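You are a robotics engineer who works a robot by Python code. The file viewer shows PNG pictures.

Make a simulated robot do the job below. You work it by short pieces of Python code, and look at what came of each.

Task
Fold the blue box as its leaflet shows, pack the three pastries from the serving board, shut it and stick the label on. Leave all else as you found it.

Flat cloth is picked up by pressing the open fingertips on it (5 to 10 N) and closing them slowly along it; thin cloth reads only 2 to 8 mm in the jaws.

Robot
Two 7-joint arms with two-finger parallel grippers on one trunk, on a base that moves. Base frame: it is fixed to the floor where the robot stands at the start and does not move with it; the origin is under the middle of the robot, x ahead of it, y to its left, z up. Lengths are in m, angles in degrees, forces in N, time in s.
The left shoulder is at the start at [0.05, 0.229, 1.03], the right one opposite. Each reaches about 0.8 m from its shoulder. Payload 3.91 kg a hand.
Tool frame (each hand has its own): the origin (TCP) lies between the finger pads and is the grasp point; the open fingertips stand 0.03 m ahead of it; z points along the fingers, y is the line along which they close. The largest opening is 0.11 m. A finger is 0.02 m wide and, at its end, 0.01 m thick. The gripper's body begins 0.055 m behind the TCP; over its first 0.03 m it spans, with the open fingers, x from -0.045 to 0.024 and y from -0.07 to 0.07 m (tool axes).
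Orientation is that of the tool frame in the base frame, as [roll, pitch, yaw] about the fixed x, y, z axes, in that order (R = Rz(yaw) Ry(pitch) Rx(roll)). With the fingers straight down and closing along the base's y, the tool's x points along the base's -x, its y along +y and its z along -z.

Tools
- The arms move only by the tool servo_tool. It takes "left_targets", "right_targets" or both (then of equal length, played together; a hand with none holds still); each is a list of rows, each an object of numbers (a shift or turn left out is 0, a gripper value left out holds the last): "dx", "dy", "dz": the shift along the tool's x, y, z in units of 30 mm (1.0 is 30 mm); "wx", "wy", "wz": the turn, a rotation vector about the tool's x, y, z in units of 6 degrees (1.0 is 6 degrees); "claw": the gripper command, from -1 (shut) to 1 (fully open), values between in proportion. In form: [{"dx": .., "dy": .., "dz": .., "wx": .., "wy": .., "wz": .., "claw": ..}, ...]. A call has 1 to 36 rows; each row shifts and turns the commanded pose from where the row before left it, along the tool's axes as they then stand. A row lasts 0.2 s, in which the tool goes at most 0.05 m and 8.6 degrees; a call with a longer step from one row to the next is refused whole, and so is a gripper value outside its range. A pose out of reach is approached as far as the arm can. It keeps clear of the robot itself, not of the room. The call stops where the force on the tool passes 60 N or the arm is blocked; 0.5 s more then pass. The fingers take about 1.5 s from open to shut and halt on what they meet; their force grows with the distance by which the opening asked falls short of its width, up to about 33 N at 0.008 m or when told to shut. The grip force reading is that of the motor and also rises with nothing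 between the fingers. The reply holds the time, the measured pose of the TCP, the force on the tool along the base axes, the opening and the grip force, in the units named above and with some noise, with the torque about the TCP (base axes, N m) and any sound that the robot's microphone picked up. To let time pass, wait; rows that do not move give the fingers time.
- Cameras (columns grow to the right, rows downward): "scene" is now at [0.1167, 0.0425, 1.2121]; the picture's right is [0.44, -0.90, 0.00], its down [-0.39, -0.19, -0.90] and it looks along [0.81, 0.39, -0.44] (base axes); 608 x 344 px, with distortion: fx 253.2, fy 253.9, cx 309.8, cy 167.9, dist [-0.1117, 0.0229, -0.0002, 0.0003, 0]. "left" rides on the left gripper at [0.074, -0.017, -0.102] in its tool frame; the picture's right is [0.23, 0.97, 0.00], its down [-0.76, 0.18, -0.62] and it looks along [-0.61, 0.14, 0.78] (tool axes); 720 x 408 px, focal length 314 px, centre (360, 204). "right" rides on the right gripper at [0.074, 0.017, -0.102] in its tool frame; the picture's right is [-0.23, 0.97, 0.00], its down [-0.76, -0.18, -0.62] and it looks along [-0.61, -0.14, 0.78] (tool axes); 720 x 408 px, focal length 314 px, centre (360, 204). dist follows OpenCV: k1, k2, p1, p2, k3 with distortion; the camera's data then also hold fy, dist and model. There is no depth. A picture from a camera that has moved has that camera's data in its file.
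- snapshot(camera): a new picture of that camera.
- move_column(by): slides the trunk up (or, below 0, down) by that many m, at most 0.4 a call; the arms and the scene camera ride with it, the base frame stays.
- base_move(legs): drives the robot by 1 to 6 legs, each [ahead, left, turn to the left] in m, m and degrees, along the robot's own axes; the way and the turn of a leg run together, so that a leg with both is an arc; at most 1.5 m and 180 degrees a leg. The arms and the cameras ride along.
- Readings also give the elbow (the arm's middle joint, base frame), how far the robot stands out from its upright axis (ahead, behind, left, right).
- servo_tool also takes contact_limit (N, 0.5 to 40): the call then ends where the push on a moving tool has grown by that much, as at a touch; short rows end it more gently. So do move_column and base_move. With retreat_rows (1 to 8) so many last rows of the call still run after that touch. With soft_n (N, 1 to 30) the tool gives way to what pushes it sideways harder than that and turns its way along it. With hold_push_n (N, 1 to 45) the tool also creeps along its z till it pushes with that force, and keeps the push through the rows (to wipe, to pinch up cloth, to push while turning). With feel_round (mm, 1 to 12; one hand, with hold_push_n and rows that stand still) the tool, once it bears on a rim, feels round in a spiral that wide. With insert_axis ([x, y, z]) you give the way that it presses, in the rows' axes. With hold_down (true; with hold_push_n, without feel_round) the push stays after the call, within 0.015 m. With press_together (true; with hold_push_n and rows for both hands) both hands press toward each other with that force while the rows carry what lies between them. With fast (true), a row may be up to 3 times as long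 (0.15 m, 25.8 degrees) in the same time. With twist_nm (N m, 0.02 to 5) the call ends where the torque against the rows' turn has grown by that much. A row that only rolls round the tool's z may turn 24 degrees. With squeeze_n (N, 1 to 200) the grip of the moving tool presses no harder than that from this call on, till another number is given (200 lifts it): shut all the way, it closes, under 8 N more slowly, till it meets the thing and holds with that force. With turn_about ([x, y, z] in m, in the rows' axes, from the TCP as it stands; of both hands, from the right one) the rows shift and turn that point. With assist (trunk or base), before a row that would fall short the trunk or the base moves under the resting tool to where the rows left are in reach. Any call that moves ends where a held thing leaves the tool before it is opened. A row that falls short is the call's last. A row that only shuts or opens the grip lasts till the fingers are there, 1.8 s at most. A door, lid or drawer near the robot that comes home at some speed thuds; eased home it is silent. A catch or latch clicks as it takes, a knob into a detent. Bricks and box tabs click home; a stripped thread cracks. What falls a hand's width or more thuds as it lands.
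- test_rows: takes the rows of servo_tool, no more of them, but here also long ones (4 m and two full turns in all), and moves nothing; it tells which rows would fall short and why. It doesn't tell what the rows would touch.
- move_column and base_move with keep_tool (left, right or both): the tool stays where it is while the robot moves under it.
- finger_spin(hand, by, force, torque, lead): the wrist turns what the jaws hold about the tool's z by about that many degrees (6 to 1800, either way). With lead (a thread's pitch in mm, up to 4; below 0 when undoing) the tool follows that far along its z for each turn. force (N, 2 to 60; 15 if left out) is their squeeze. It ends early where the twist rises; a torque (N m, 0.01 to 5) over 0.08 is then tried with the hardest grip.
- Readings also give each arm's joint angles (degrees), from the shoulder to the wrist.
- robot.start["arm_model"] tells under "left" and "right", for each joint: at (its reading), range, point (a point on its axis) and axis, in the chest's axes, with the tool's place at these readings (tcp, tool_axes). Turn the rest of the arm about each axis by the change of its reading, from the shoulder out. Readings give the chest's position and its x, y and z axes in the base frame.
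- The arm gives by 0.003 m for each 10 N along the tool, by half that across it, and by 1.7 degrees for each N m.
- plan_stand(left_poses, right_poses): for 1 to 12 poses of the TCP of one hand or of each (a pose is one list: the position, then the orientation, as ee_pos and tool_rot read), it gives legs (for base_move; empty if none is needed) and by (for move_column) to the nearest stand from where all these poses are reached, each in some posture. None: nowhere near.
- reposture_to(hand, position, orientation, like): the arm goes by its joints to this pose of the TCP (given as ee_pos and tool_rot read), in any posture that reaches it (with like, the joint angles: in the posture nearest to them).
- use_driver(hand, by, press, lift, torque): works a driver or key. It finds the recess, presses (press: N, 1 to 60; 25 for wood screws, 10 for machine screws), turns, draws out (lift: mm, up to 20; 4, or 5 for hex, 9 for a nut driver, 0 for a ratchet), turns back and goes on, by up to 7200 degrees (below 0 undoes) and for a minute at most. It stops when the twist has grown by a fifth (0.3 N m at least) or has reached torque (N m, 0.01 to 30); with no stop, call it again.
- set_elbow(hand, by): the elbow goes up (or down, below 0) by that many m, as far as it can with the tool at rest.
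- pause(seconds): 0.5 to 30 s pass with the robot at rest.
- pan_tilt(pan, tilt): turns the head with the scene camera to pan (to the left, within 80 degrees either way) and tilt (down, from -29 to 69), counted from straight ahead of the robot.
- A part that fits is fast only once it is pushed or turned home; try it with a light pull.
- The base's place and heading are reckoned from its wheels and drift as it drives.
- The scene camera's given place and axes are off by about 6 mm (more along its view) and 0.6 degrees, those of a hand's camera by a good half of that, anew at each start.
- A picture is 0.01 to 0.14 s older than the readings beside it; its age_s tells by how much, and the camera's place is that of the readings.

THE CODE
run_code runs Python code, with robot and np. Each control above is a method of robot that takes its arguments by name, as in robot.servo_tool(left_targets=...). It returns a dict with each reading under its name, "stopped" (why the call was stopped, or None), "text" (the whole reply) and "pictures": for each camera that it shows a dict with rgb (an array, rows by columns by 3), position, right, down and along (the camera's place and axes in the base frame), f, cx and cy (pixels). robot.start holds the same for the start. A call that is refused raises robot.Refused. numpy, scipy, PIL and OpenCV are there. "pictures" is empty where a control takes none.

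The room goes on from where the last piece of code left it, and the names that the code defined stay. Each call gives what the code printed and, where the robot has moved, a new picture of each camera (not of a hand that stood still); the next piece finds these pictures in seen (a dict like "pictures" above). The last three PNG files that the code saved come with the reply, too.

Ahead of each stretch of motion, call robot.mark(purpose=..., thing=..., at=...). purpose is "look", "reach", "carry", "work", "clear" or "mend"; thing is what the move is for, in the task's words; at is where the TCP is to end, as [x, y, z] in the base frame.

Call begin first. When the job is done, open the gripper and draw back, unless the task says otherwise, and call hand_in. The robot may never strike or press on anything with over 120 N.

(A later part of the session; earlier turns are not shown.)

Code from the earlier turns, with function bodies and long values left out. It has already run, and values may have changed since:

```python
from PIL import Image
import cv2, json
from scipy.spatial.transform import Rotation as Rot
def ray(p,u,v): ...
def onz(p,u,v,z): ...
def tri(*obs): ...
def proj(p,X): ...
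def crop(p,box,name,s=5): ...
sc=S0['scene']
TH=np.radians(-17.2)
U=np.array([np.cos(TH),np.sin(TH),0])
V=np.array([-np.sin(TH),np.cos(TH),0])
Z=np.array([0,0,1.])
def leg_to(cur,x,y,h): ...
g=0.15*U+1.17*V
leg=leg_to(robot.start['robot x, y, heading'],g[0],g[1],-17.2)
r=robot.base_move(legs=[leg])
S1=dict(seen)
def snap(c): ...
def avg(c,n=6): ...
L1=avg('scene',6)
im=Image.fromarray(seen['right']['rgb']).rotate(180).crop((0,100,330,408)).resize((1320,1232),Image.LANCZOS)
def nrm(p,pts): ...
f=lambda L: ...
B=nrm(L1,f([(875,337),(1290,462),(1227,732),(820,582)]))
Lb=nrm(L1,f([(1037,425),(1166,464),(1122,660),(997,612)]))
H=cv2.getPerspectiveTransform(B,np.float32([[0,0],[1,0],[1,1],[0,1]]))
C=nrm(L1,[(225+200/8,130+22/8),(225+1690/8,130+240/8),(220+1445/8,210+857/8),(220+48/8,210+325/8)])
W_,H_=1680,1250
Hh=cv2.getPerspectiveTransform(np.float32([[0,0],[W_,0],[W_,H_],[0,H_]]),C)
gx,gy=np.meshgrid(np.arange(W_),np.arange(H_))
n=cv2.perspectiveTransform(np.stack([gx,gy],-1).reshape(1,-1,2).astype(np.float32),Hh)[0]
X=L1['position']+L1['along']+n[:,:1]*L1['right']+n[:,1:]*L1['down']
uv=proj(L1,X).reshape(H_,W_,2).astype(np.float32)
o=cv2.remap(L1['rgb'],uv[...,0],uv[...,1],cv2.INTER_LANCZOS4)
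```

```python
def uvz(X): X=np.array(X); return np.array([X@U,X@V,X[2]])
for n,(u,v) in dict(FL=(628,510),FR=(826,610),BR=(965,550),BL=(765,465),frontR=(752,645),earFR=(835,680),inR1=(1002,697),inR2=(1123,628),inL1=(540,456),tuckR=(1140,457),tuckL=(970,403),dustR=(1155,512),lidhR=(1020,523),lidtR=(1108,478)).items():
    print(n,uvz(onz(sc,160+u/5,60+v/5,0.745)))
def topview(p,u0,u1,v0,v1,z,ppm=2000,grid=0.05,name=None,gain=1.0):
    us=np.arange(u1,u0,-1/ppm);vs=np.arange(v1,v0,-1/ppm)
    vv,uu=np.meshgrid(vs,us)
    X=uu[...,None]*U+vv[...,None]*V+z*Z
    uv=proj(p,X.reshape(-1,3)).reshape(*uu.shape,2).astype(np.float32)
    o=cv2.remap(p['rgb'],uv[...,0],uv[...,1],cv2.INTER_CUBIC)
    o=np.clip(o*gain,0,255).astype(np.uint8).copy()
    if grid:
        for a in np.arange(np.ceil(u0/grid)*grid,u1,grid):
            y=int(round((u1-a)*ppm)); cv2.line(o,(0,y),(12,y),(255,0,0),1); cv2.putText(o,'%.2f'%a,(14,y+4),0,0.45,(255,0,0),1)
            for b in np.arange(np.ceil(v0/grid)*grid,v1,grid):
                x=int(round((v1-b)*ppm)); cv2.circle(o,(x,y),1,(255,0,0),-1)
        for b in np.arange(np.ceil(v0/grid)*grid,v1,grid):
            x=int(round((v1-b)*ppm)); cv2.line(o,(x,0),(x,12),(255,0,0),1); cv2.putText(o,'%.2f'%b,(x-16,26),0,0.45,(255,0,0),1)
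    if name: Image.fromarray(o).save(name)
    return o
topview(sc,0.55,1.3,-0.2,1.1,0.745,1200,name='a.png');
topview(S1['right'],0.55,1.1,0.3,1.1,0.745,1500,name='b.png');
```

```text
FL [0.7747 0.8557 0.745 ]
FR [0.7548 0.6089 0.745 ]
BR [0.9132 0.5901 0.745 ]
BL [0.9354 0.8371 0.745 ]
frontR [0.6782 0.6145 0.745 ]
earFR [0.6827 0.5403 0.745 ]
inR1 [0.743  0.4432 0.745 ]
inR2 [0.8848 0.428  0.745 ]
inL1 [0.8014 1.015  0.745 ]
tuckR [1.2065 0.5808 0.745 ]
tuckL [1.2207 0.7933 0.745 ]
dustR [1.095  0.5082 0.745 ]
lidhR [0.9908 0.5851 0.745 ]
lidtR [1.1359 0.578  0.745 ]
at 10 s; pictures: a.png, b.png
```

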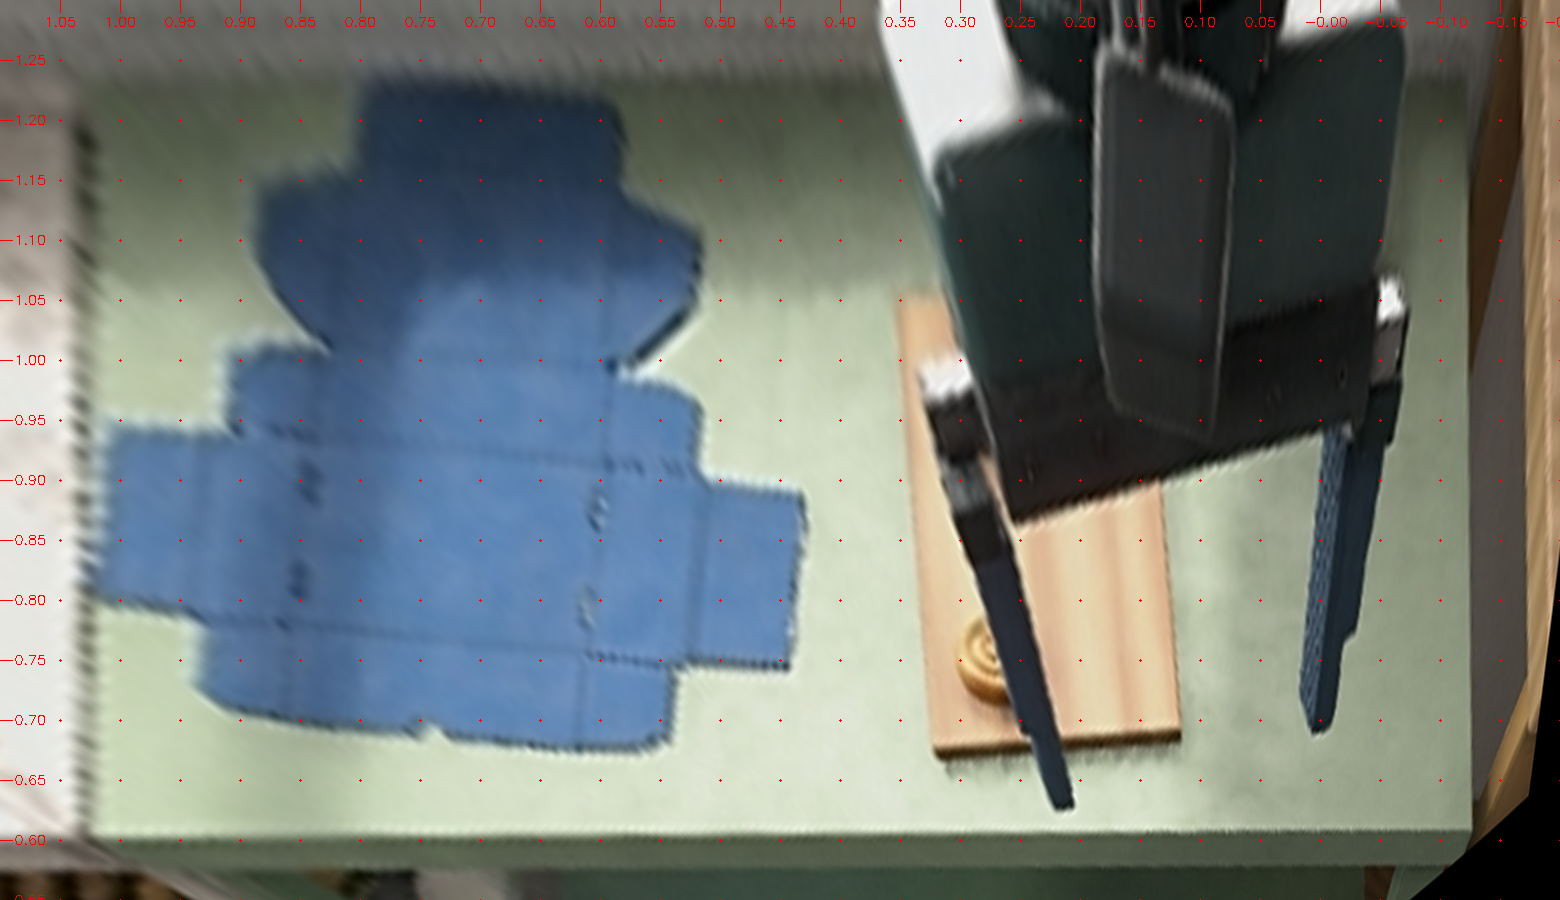

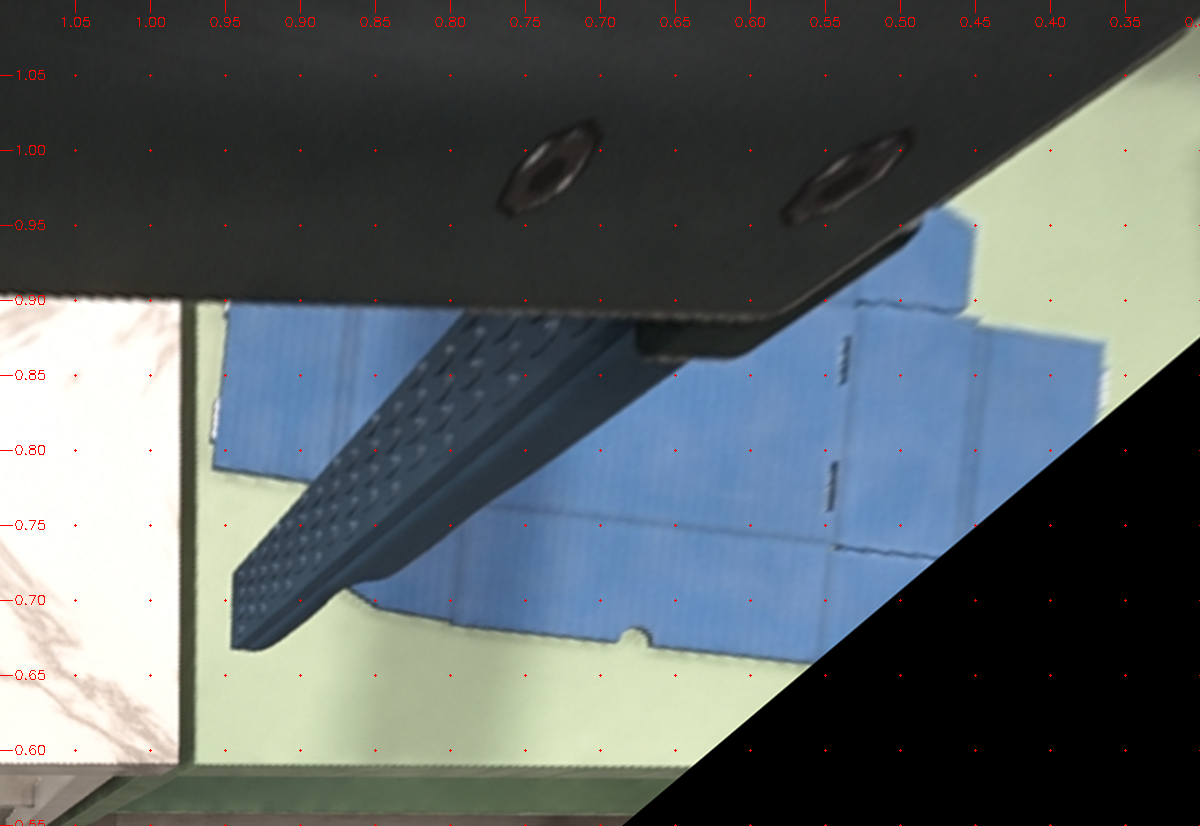

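```python
g=0.245*U+0.64*V
leg=leg_to(r['robot x, y, heading'],g[0],g[1],-18.5);print(leg)
robot.mark(purpose='reach',thing='blue box',at=[float(x) for x in (g+0.415*U-0.038*V+0.99*Z)])
r=robot.base_move(legs=[leg]);print(r['text'])
robot.mark(purpose='look',thing='blue box',at=[float(x) for x in r['right_ee_pos']])
r=robot.pan_tilt(pan=-8,tilt=44);print(r['head pan, tilt'])
```

```text
[0.1014124988879986, -0.5258848177204516, -0.3000000000000007]
clock: 15.5
left_ee_pos: [0.8347, 0.8055, 0.909]
left_tool_rot: [-180.0, 0.0, 161.4]
left_ft_force: [-1.0, -0.6, -0.4]
left_torque: [-0.01, -0.01, 0.0]
left_width: 0.1102
left_grasp_force: 0.1
left_joint angles: [-6.5, 85.3, 23.9, 127.7, 97.1, -106.6, 37.4]
left_elbow: [0.6549, 1.0305, 1.0099]
right_ee_pos: [0.8049, 0.3746, 0.9922]
right_tool_rot: [-180.0, 0.1, 161.5]
right_ft_force: [-0.5, -0.2, 1.3]
right_torque: [0.0, 0.01, 0.0]
right_width: 0.1101
right_grasp_force: 0.0
right_joint angles: [122.9, 20.0, -102.7, 95.7, -59.5, 86.9, -108.6]
right_elbow: [0.61, 0.1463, 1.1872]
trunk travel left (down, up): [-0.25, 0.253]
robot x, y, heading: [0.4227, 0.5423, -18.3]
stands out: [0.46, 0.295, 0.603, 0.378]
chest position: [0.423, 0.542, 1.0311]
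chest axes: [[0.9483, -0.3174, -0.0001], [0.3174, 0.9483, -0.0001], [0.0001, 0.0001, 1.0]]
head pan, tilt: [25.9, 25.8]
[-8.1, 43.9]
at 17 s; pictures: scene, right, left
```

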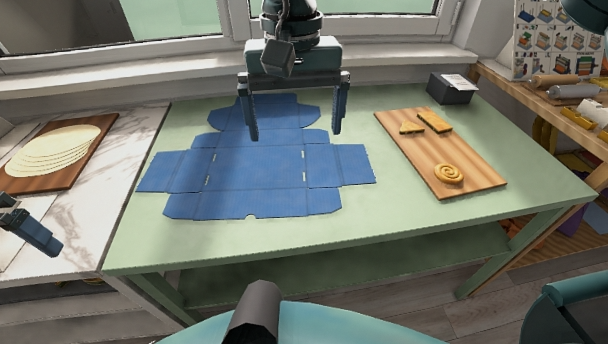

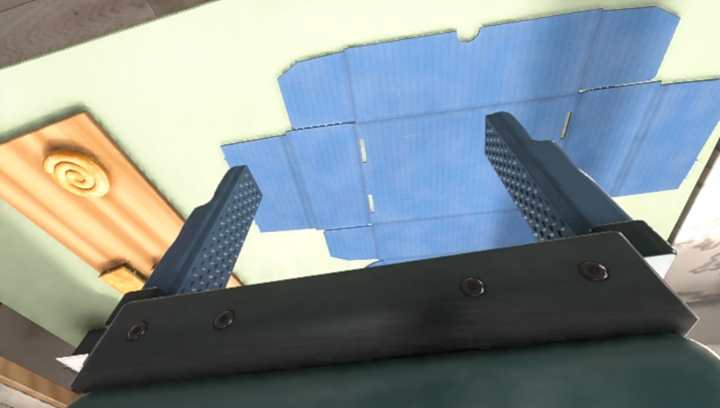

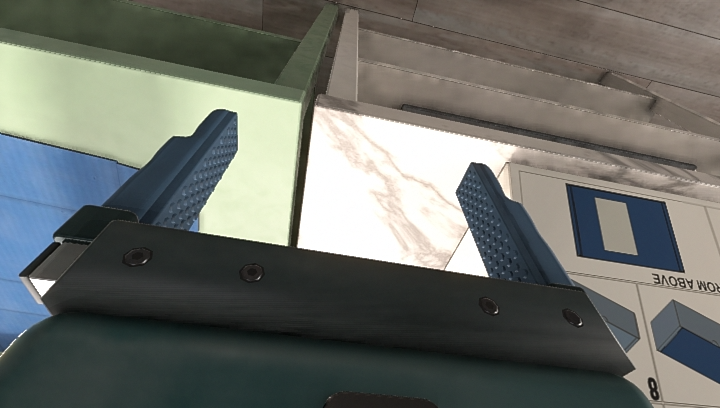

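```python
A=avg('scene');Rr=avg('right');Lf=avg('left')
S2=dict(scene=A,right=Rr,left=Lf)
crop(A,(125,80,390,230),'a.png',6)
crop(A,(365,60,525,210),'b.png',8)
crop(Rr,(200,0,720,280),'c.png',3)
```

```text
at 17 s; pictures: a.png, b.png, c.png
```

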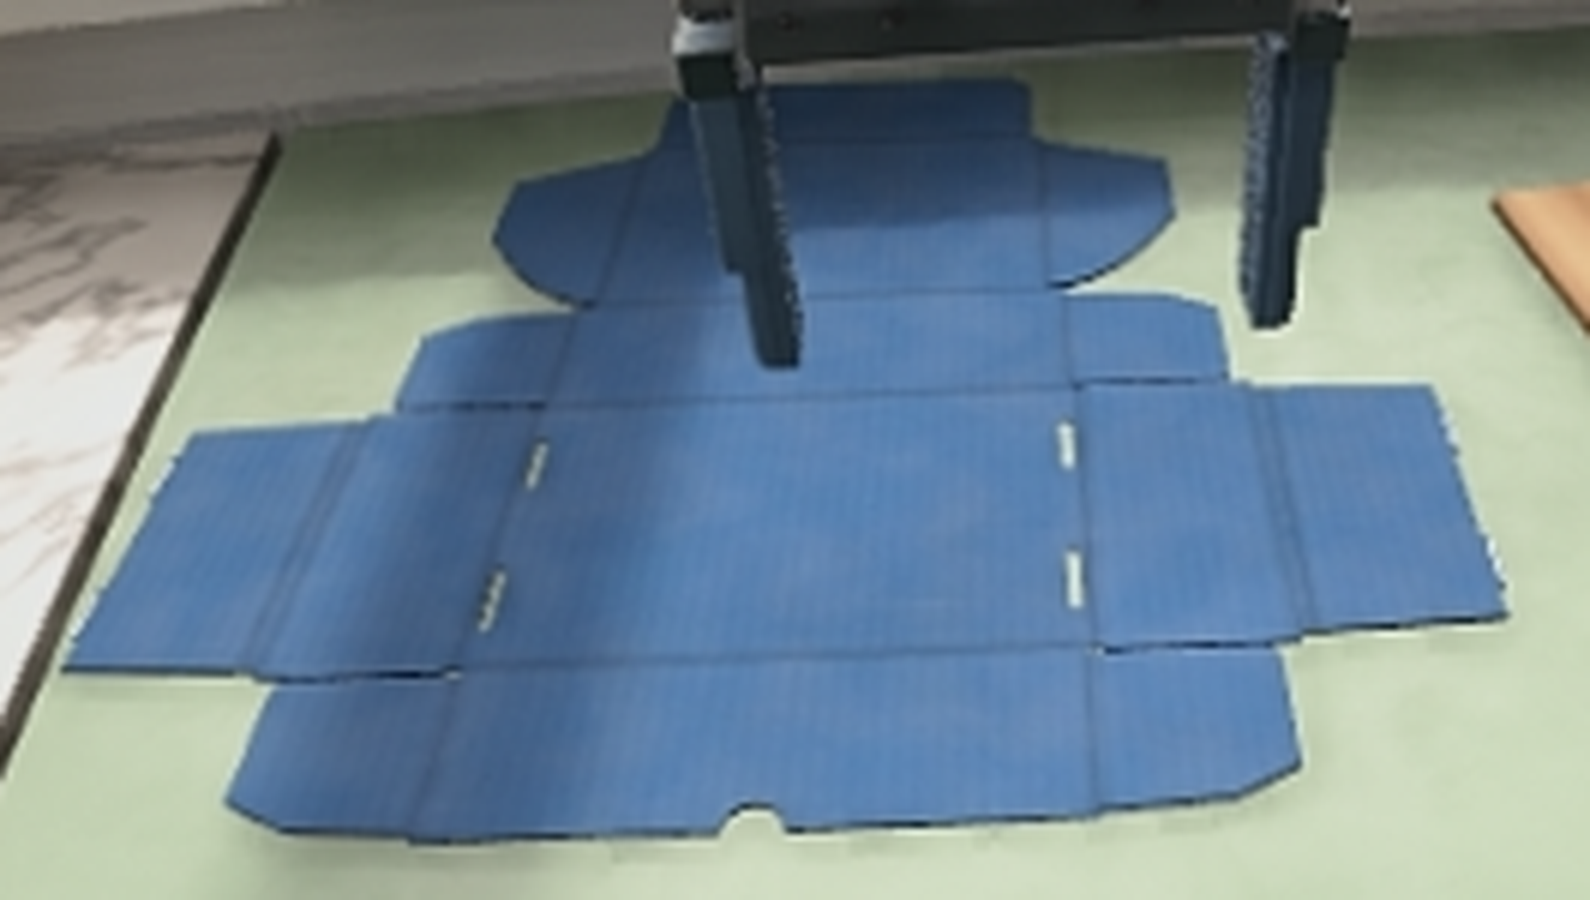

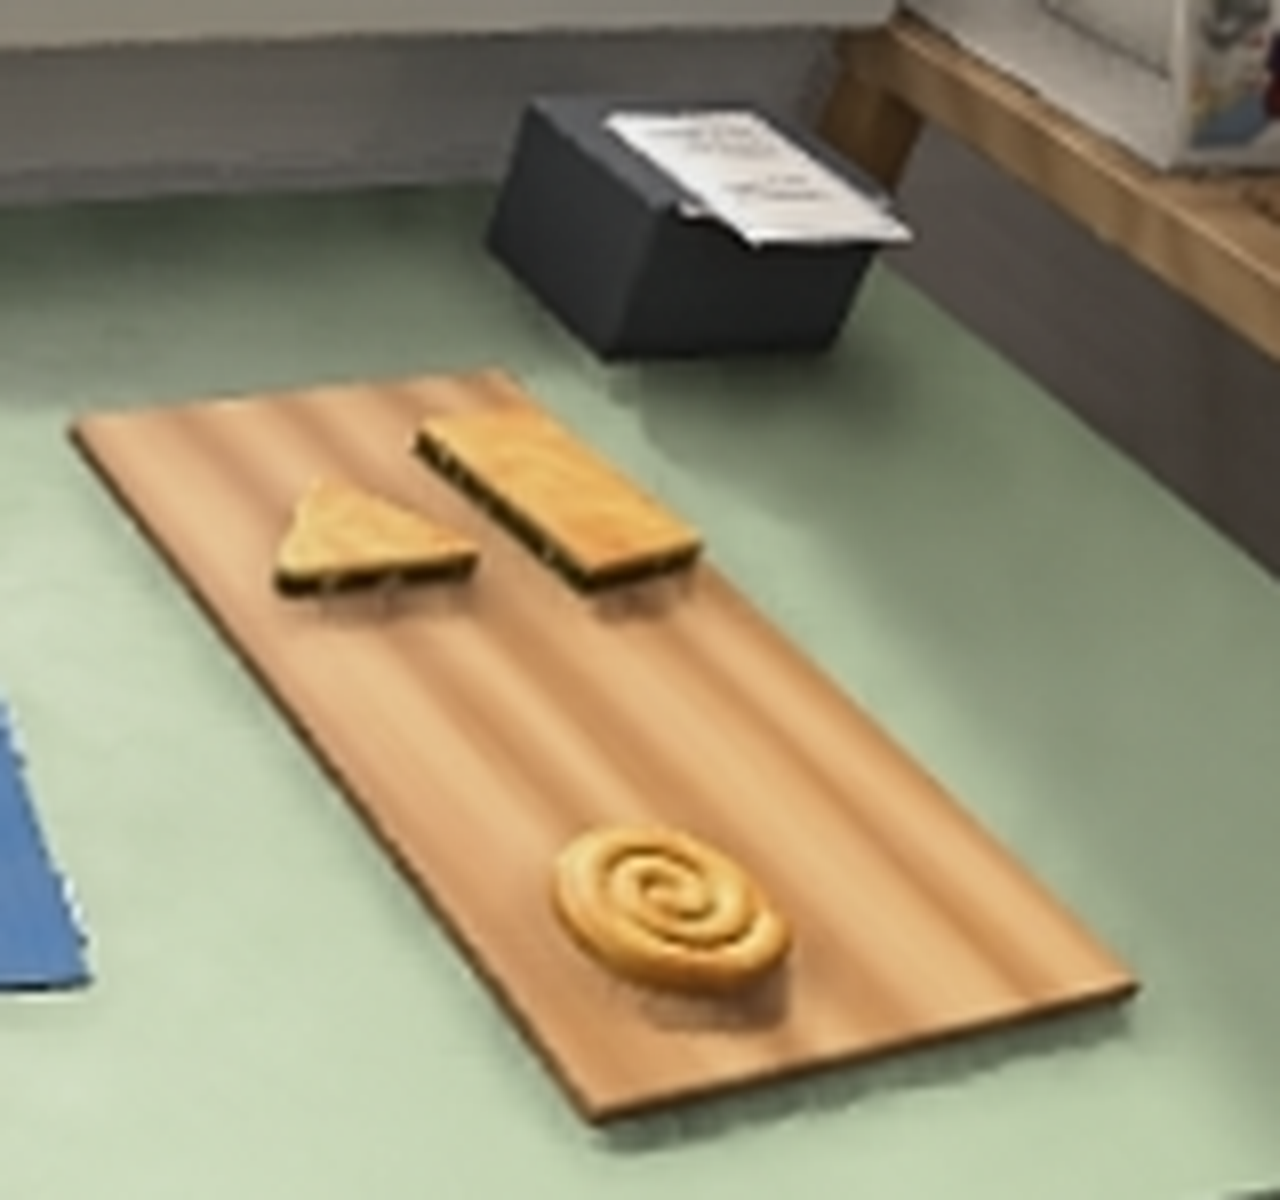

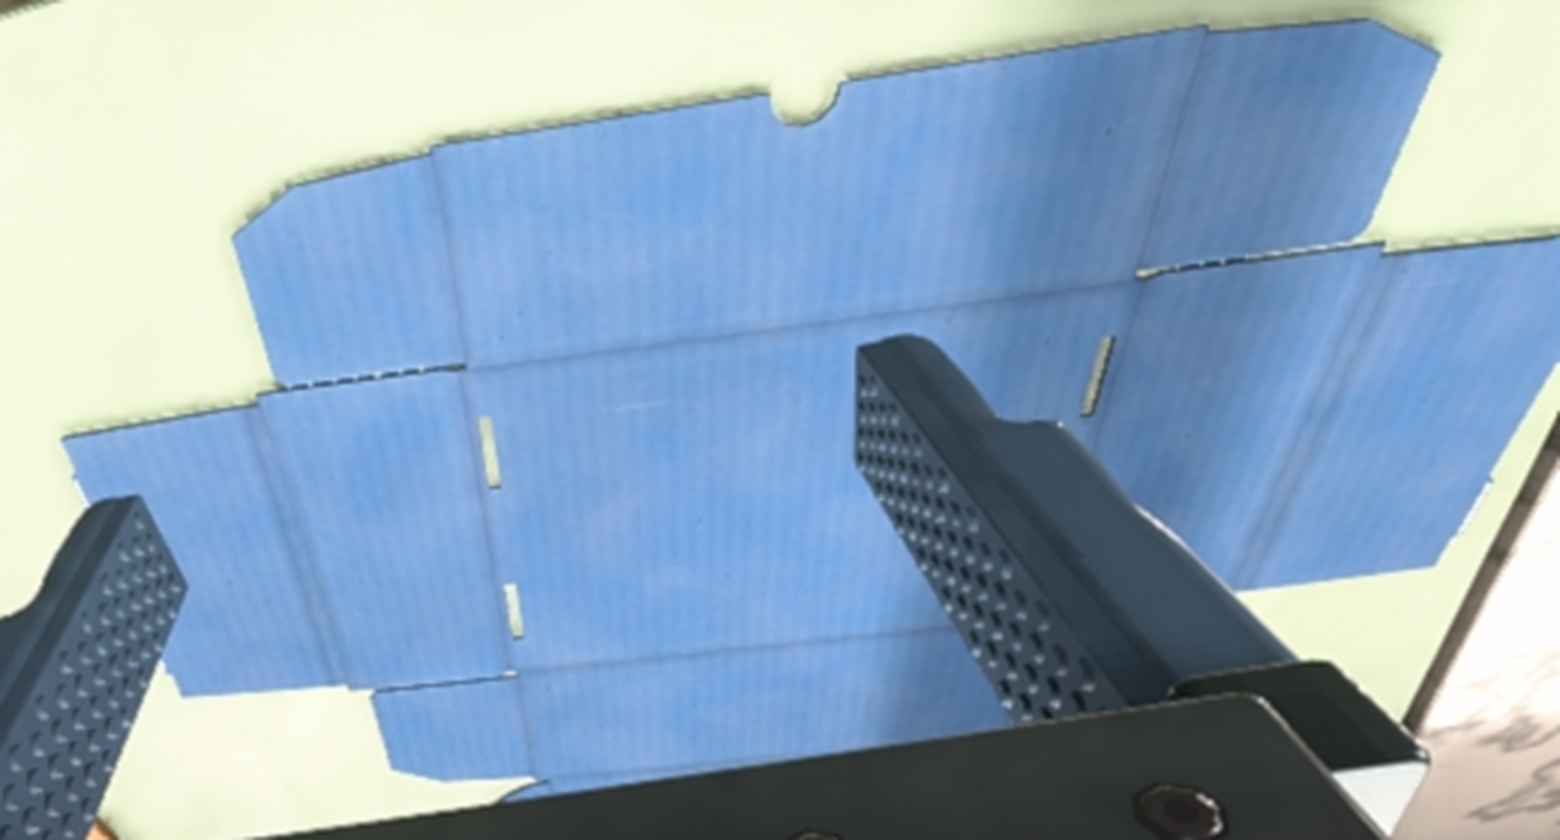

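```python
fa=lambda u,v:(A,125+(u+.5)/6-.5,80+(v+.5)/6-.5)
fc=lambda u,v:(Rr,200+(u+.5)/3-.5,(v+.5)/3-.5)
C=dict(FR=((1095,648),(465,368)),FL=((460,672),(1140,276)),BR=((1078,385),(517,675)),
ftR=((1097,815),(433,147)),ftL=((410,843),(1207,26)),nR=((785,832),(770,92)),nL=((720,835),(847,76)),
eFR1=((1302,765),(233,238)),eFR2=((1240,797),(288,186)),eFL1=((226,802),(1441,53)),eFL2=((277,834),(1370,18)),
iRf=((1508,617),(62,438)),iRb=((1432,385),(182,697)),wRf=((1302,640),(257,395)),iLb=((192,436),(1435,566)),wLf=((255,682),(1384,241)),
s1=((1073,551),(494,488)),s2=((1076,607),(485,418)),s3=((1064,423),(517,638)),s4=((1068,467),(510,585)),
sl1=((499,572),(1088,414)),sl2=((483,631),(1108,337)),
eBR1=((1217,308),(392,770)),eBR2=((1170,294),(443,780)))
for k,(a,c) in C.items():
    X,e=tri(fa(*a),fc(*c)); print(k,uvz(X),np.round(e[0],4))
print(A['position'],Rr['position'])
```

```text
FR [0.7227 0.5737 0.769 ] 0.0009
FL [0.7492 0.8061 0.7669] 0.0005
BR [0.8727 0.5579 0.7708] 0.0007
ftR [0.6486 0.584  0.7709] 0.0016
ftL [0.6754 0.8135 0.7654] 0.0005
nR [0.6605 0.6871 0.7669] 0.0009
nL [0.6613 0.7088 0.7688] 0.0002
eFR1 [0.6587 0.5119 0.7698] 0.0018
eFR2 [0.6478 0.536  0.7716] 0.0017
eFL1 [0.6994 0.8804 0.7686] 0.0004
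eFL2 [0.6856 0.8606 0.7649] 0.001
iRf [0.7093 0.4208 0.7738] 0.0016
iRb [0.8389 0.4091 0.7796] 0.0016
wRf [0.712  0.4984 0.7722] 0.0018
iLb [0.9182 0.9542 0.7605] 0.0001
wLf [0.7582 0.8853 0.7645] 0.0004
s1 [0.7747 0.5729 0.7681] 0.0022
s2 [0.7434 0.5767 0.7697] 0.0018
s3 [0.854  0.5646 0.7665] 0.003
s4 [0.8223 0.5681 0.7693] 0.0022
sl1 [0.8029 0.7987 0.7635] 0.0011
sl2 [0.772  0.8012 0.7633] 0.0008
eBR1 [0.9117 0.4867 0.7773] 0.0023
eBR2 [0.9326 0.5055 0.7714] 0.0008
[0.5282 0.4946 1.1828] [0.74   0.4146 1.0924]
at 17 s; pictures: none, as the robot has not moved
```

```python
crop(Lf,(0,90,260,340),'a.png',6)
crop(Rr,(460,95,600,235),'b.png',9)
crop(A,(230,55,360,150),'c.png',12)
print(r['text'])
```

```text
clock: 16.9
left_ee_pos: [0.8346, 0.8053, 0.909]
left_tool_rot: [-180.0, 0.0, 161.4]
left_ft_force: [-0.7, 0.0, 0.4]
left_torque: [0.01, -0.02, 0.01]
left_width: 0.1102
left_grasp_force: 0.1
left_joint angles: [-6.5, 85.3, 23.9, 127.7, 97.1, -106.6, 37.4]
left_elbow: [0.6549, 1.0305, 1.0099]
right_ee_pos: [0.8048, 0.3744, 0.9922]
right_tool_rot: [-180.0, 0.1, 161.5]
right_ft_force: [0.2, 0.5, 0.8]
right_torque: [-0.01, -0.03, 0.01]
right_width: 0.1101
right_grasp_force: 0.0
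right_joint angles: [122.9, 20.0, -102.7, 95.7, -59.5, 86.9, -108.6]
right_elbow: [0.61, 0.1463, 1.1872]
trunk travel left (down, up): [-0.25, 0.253]
robot x, y, heading: [0.4227, 0.5421, -18.3]
stands out: [0.46, 0.295, 0.603, 0.378]
chest position: [0.4229, 0.5418, 1.0311]
chest axes: [[0.9483, -0.3174, 0.0], [0.3174, 0.9483, 0.0], [0.0, 0.0, 1.0]]
head pan, tilt: [-8.1, 43.9]
at 17 s; pictures: a.png, b.png, c.png
```

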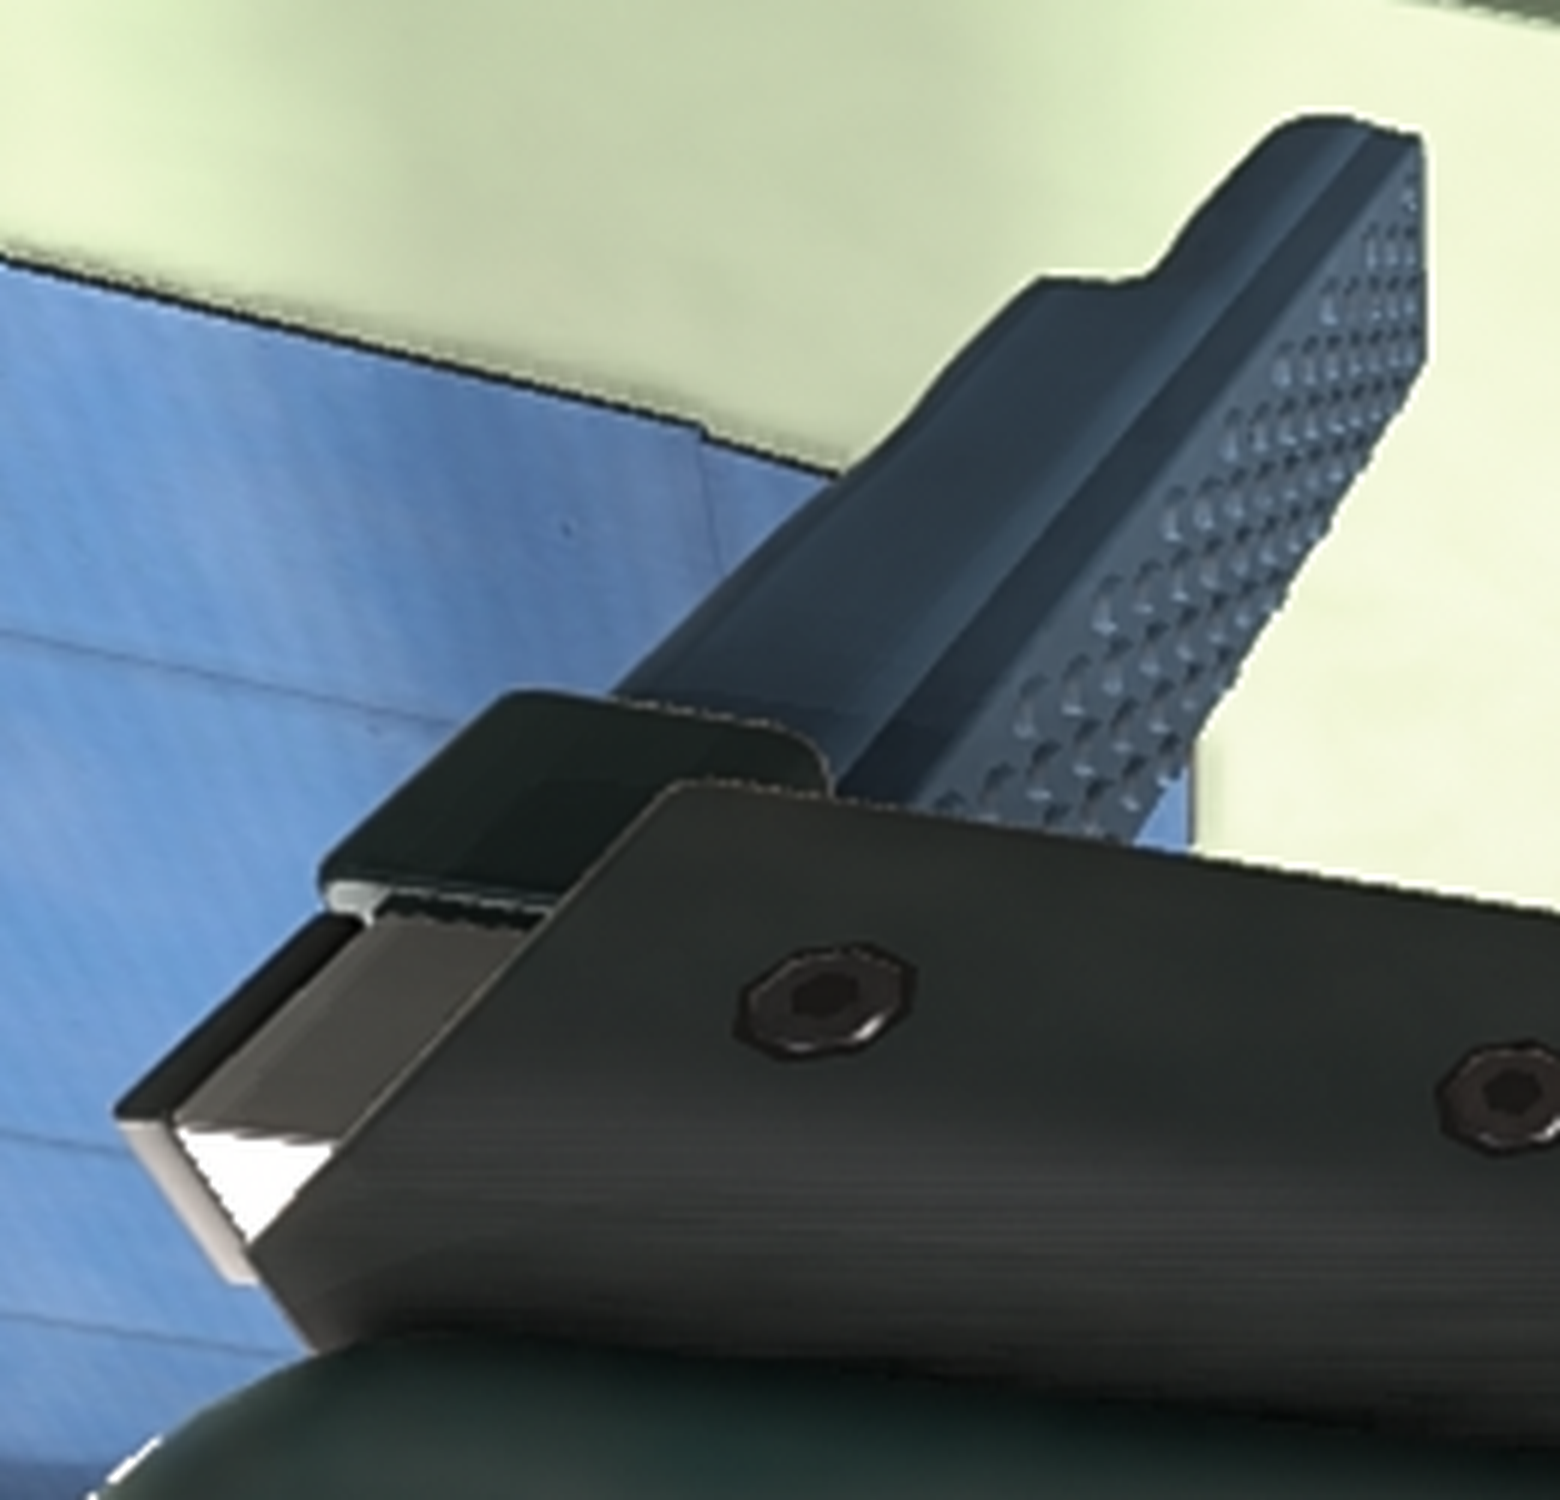

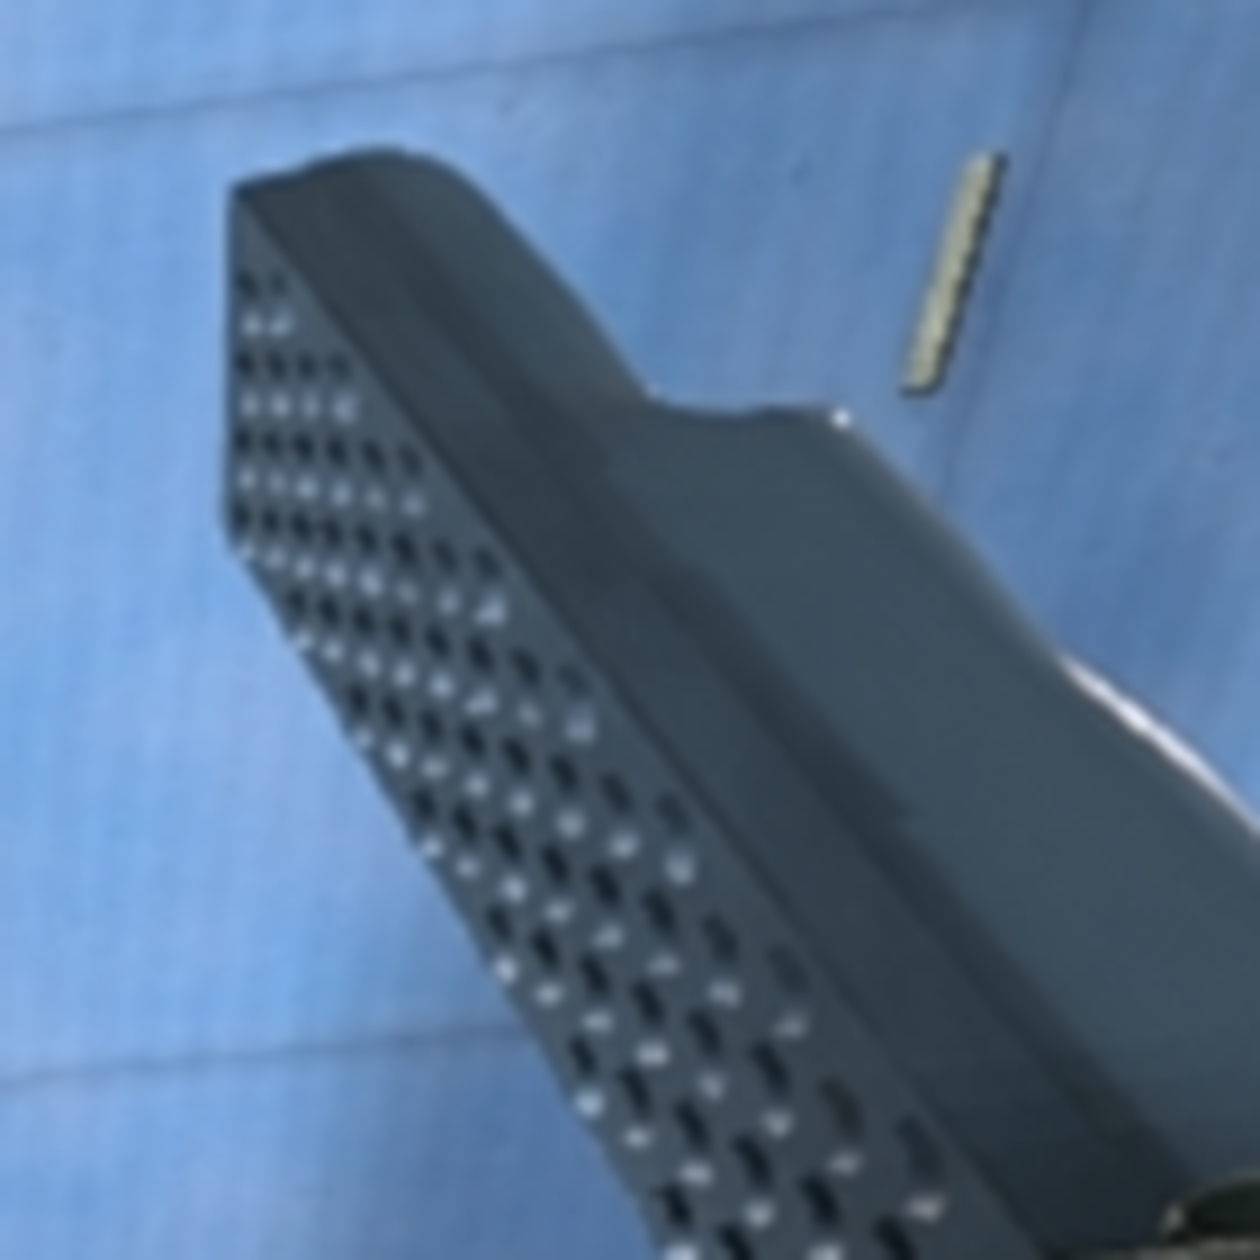

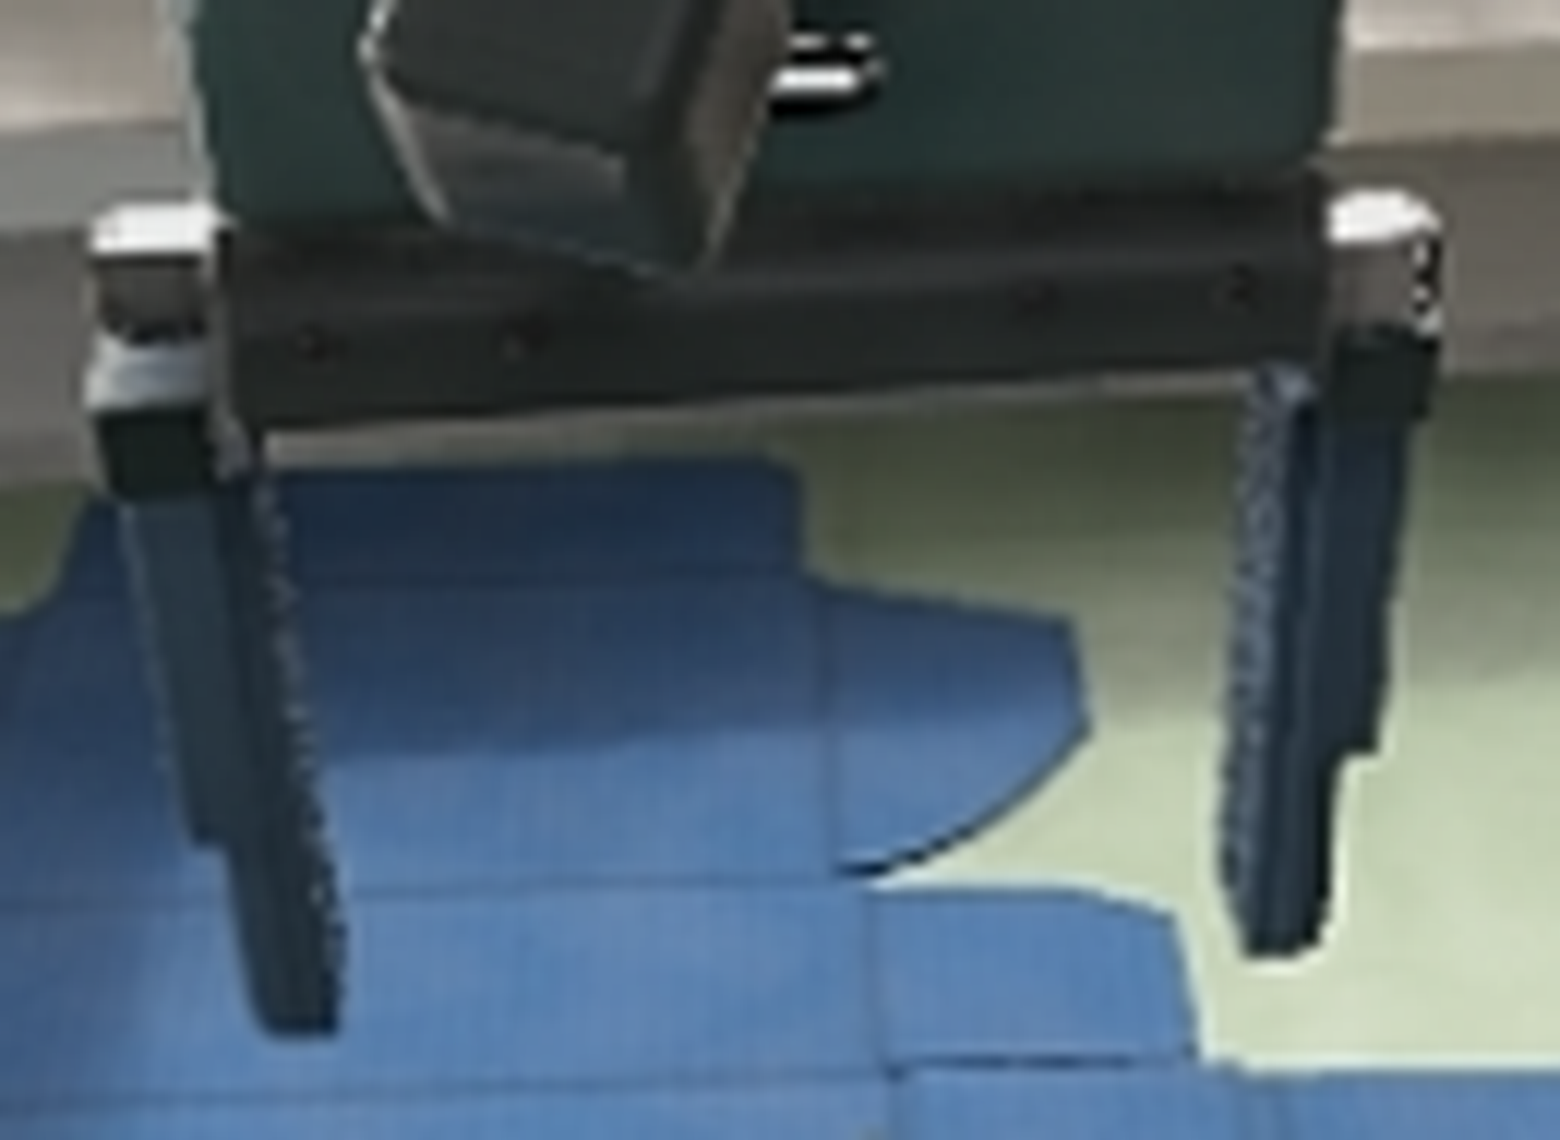

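```python
from scipy.spatial.transform import Slerp
from scipy.interpolate import PchipInterpolator, CubicSpline
from scipy.optimize import least_squares
ST={'r':r}
def upd(r):
    ST['r']=r; return r
def pose(h,r=None):
    r=r or ST['r']; return np.array(r[h+'_ee_pos']),Rot.from_euler('xyz',r[h+'_tool_rot'],degrees=True).as_matrix()
def boxpts(lo,hi):
    return np.array([[x,y,z] for x in (lo[0],hi[0]) for y in (lo[1],hi[1]) for z in (lo[2],hi[2])])
EDG=[(0,1),(2,3),(4,5),(6,7),(0,2),(1,3),(4,6),(5,7),(0,4),(1,5),(2,6),(3,7)]
def gparts(h,w):
    P=[];s=1 if h=='right' else -1
    for g in (1,-1):
        a,b=sorted([g*w/2,g*(w/2+0.01)]);P.append(('tip',(-0.01,a,0.008),(0.01,b,0.03)))
        a,b=sorted([g*w/2,g*(w/2+0.015)]);P.append(('fin',(-0.01,a,-0.055),(0.01,b,0.008)))
    P.append(('body',(-0.045,-0.07,-0.085),(0.024,0.07,-0.055)))
    P.append(('body2',(-0.045,-0.06,-0.115),(0.03,0.06,-0.085)))
    P.append(('wrist',(-0.04,-0.04,-0.23),(0.04,0.04,-0.115)))
    P.append(('cam',(0.06,s*0.02-0.02,-0.135),(0.105,s*0.02+0.02,-0.09)))
    return P
def draw(p,segs,box=None,s=4,name='a.png',gain=1.0):
    box=box or (0,0,p['rgb'].shape[1],p['rgb'].shape[0])
    im=np.array(Image.fromarray(p['rgb']).crop(box).resize(((box[2]-box[0])*s,(box[3]-box[1])*s),Image.BICUBIC))
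    im=np.clip(im*gain,0,255).astype(np.uint8).copy()
    for a,b,c in segs:
        X=np.linspace(a,b,8)
        if ((X-p['position'])@p['along']).min()<0.02: continue
        n=(X-p['position']);
        if (np.linalg.norm(n,axis=1)/(n@p['along'])).max()>2.2: continue
        q=((proj(p,X)-box[:2]+.5)*s-.5)
        cv2.polylines(im,[np.round(q*16).astype(np.int32)],False,c,1,cv2.LINE_AA,4)
    Image.fromarray(im).save(name)
def gsegs(h,r=None,c=(255,255,0),only=None):
    r=r or ST['r'];p,R=pose(h,r);S=[]
    for n,lo,hi in gparts(h,r[h+'_width']):
        if only and n not in only: continue
        X=p+boxpts(lo,hi)@R.T
        S+=[(X[i],X[j],c) for i,j in EDG]
    return S
draw(A,gsegs('right'),(200,0,400,160),7,'a.png')
draw(Rr,gsegs('right',only=['tip','fin']),(100,80,680,320),3,'b.png')
draw(Lf,gsegs('left',only=['tip','fin']),(50,80,630,320),3,'c.png')
```

```text
at 17 s; pictures: a.png, b.png, c.png
```

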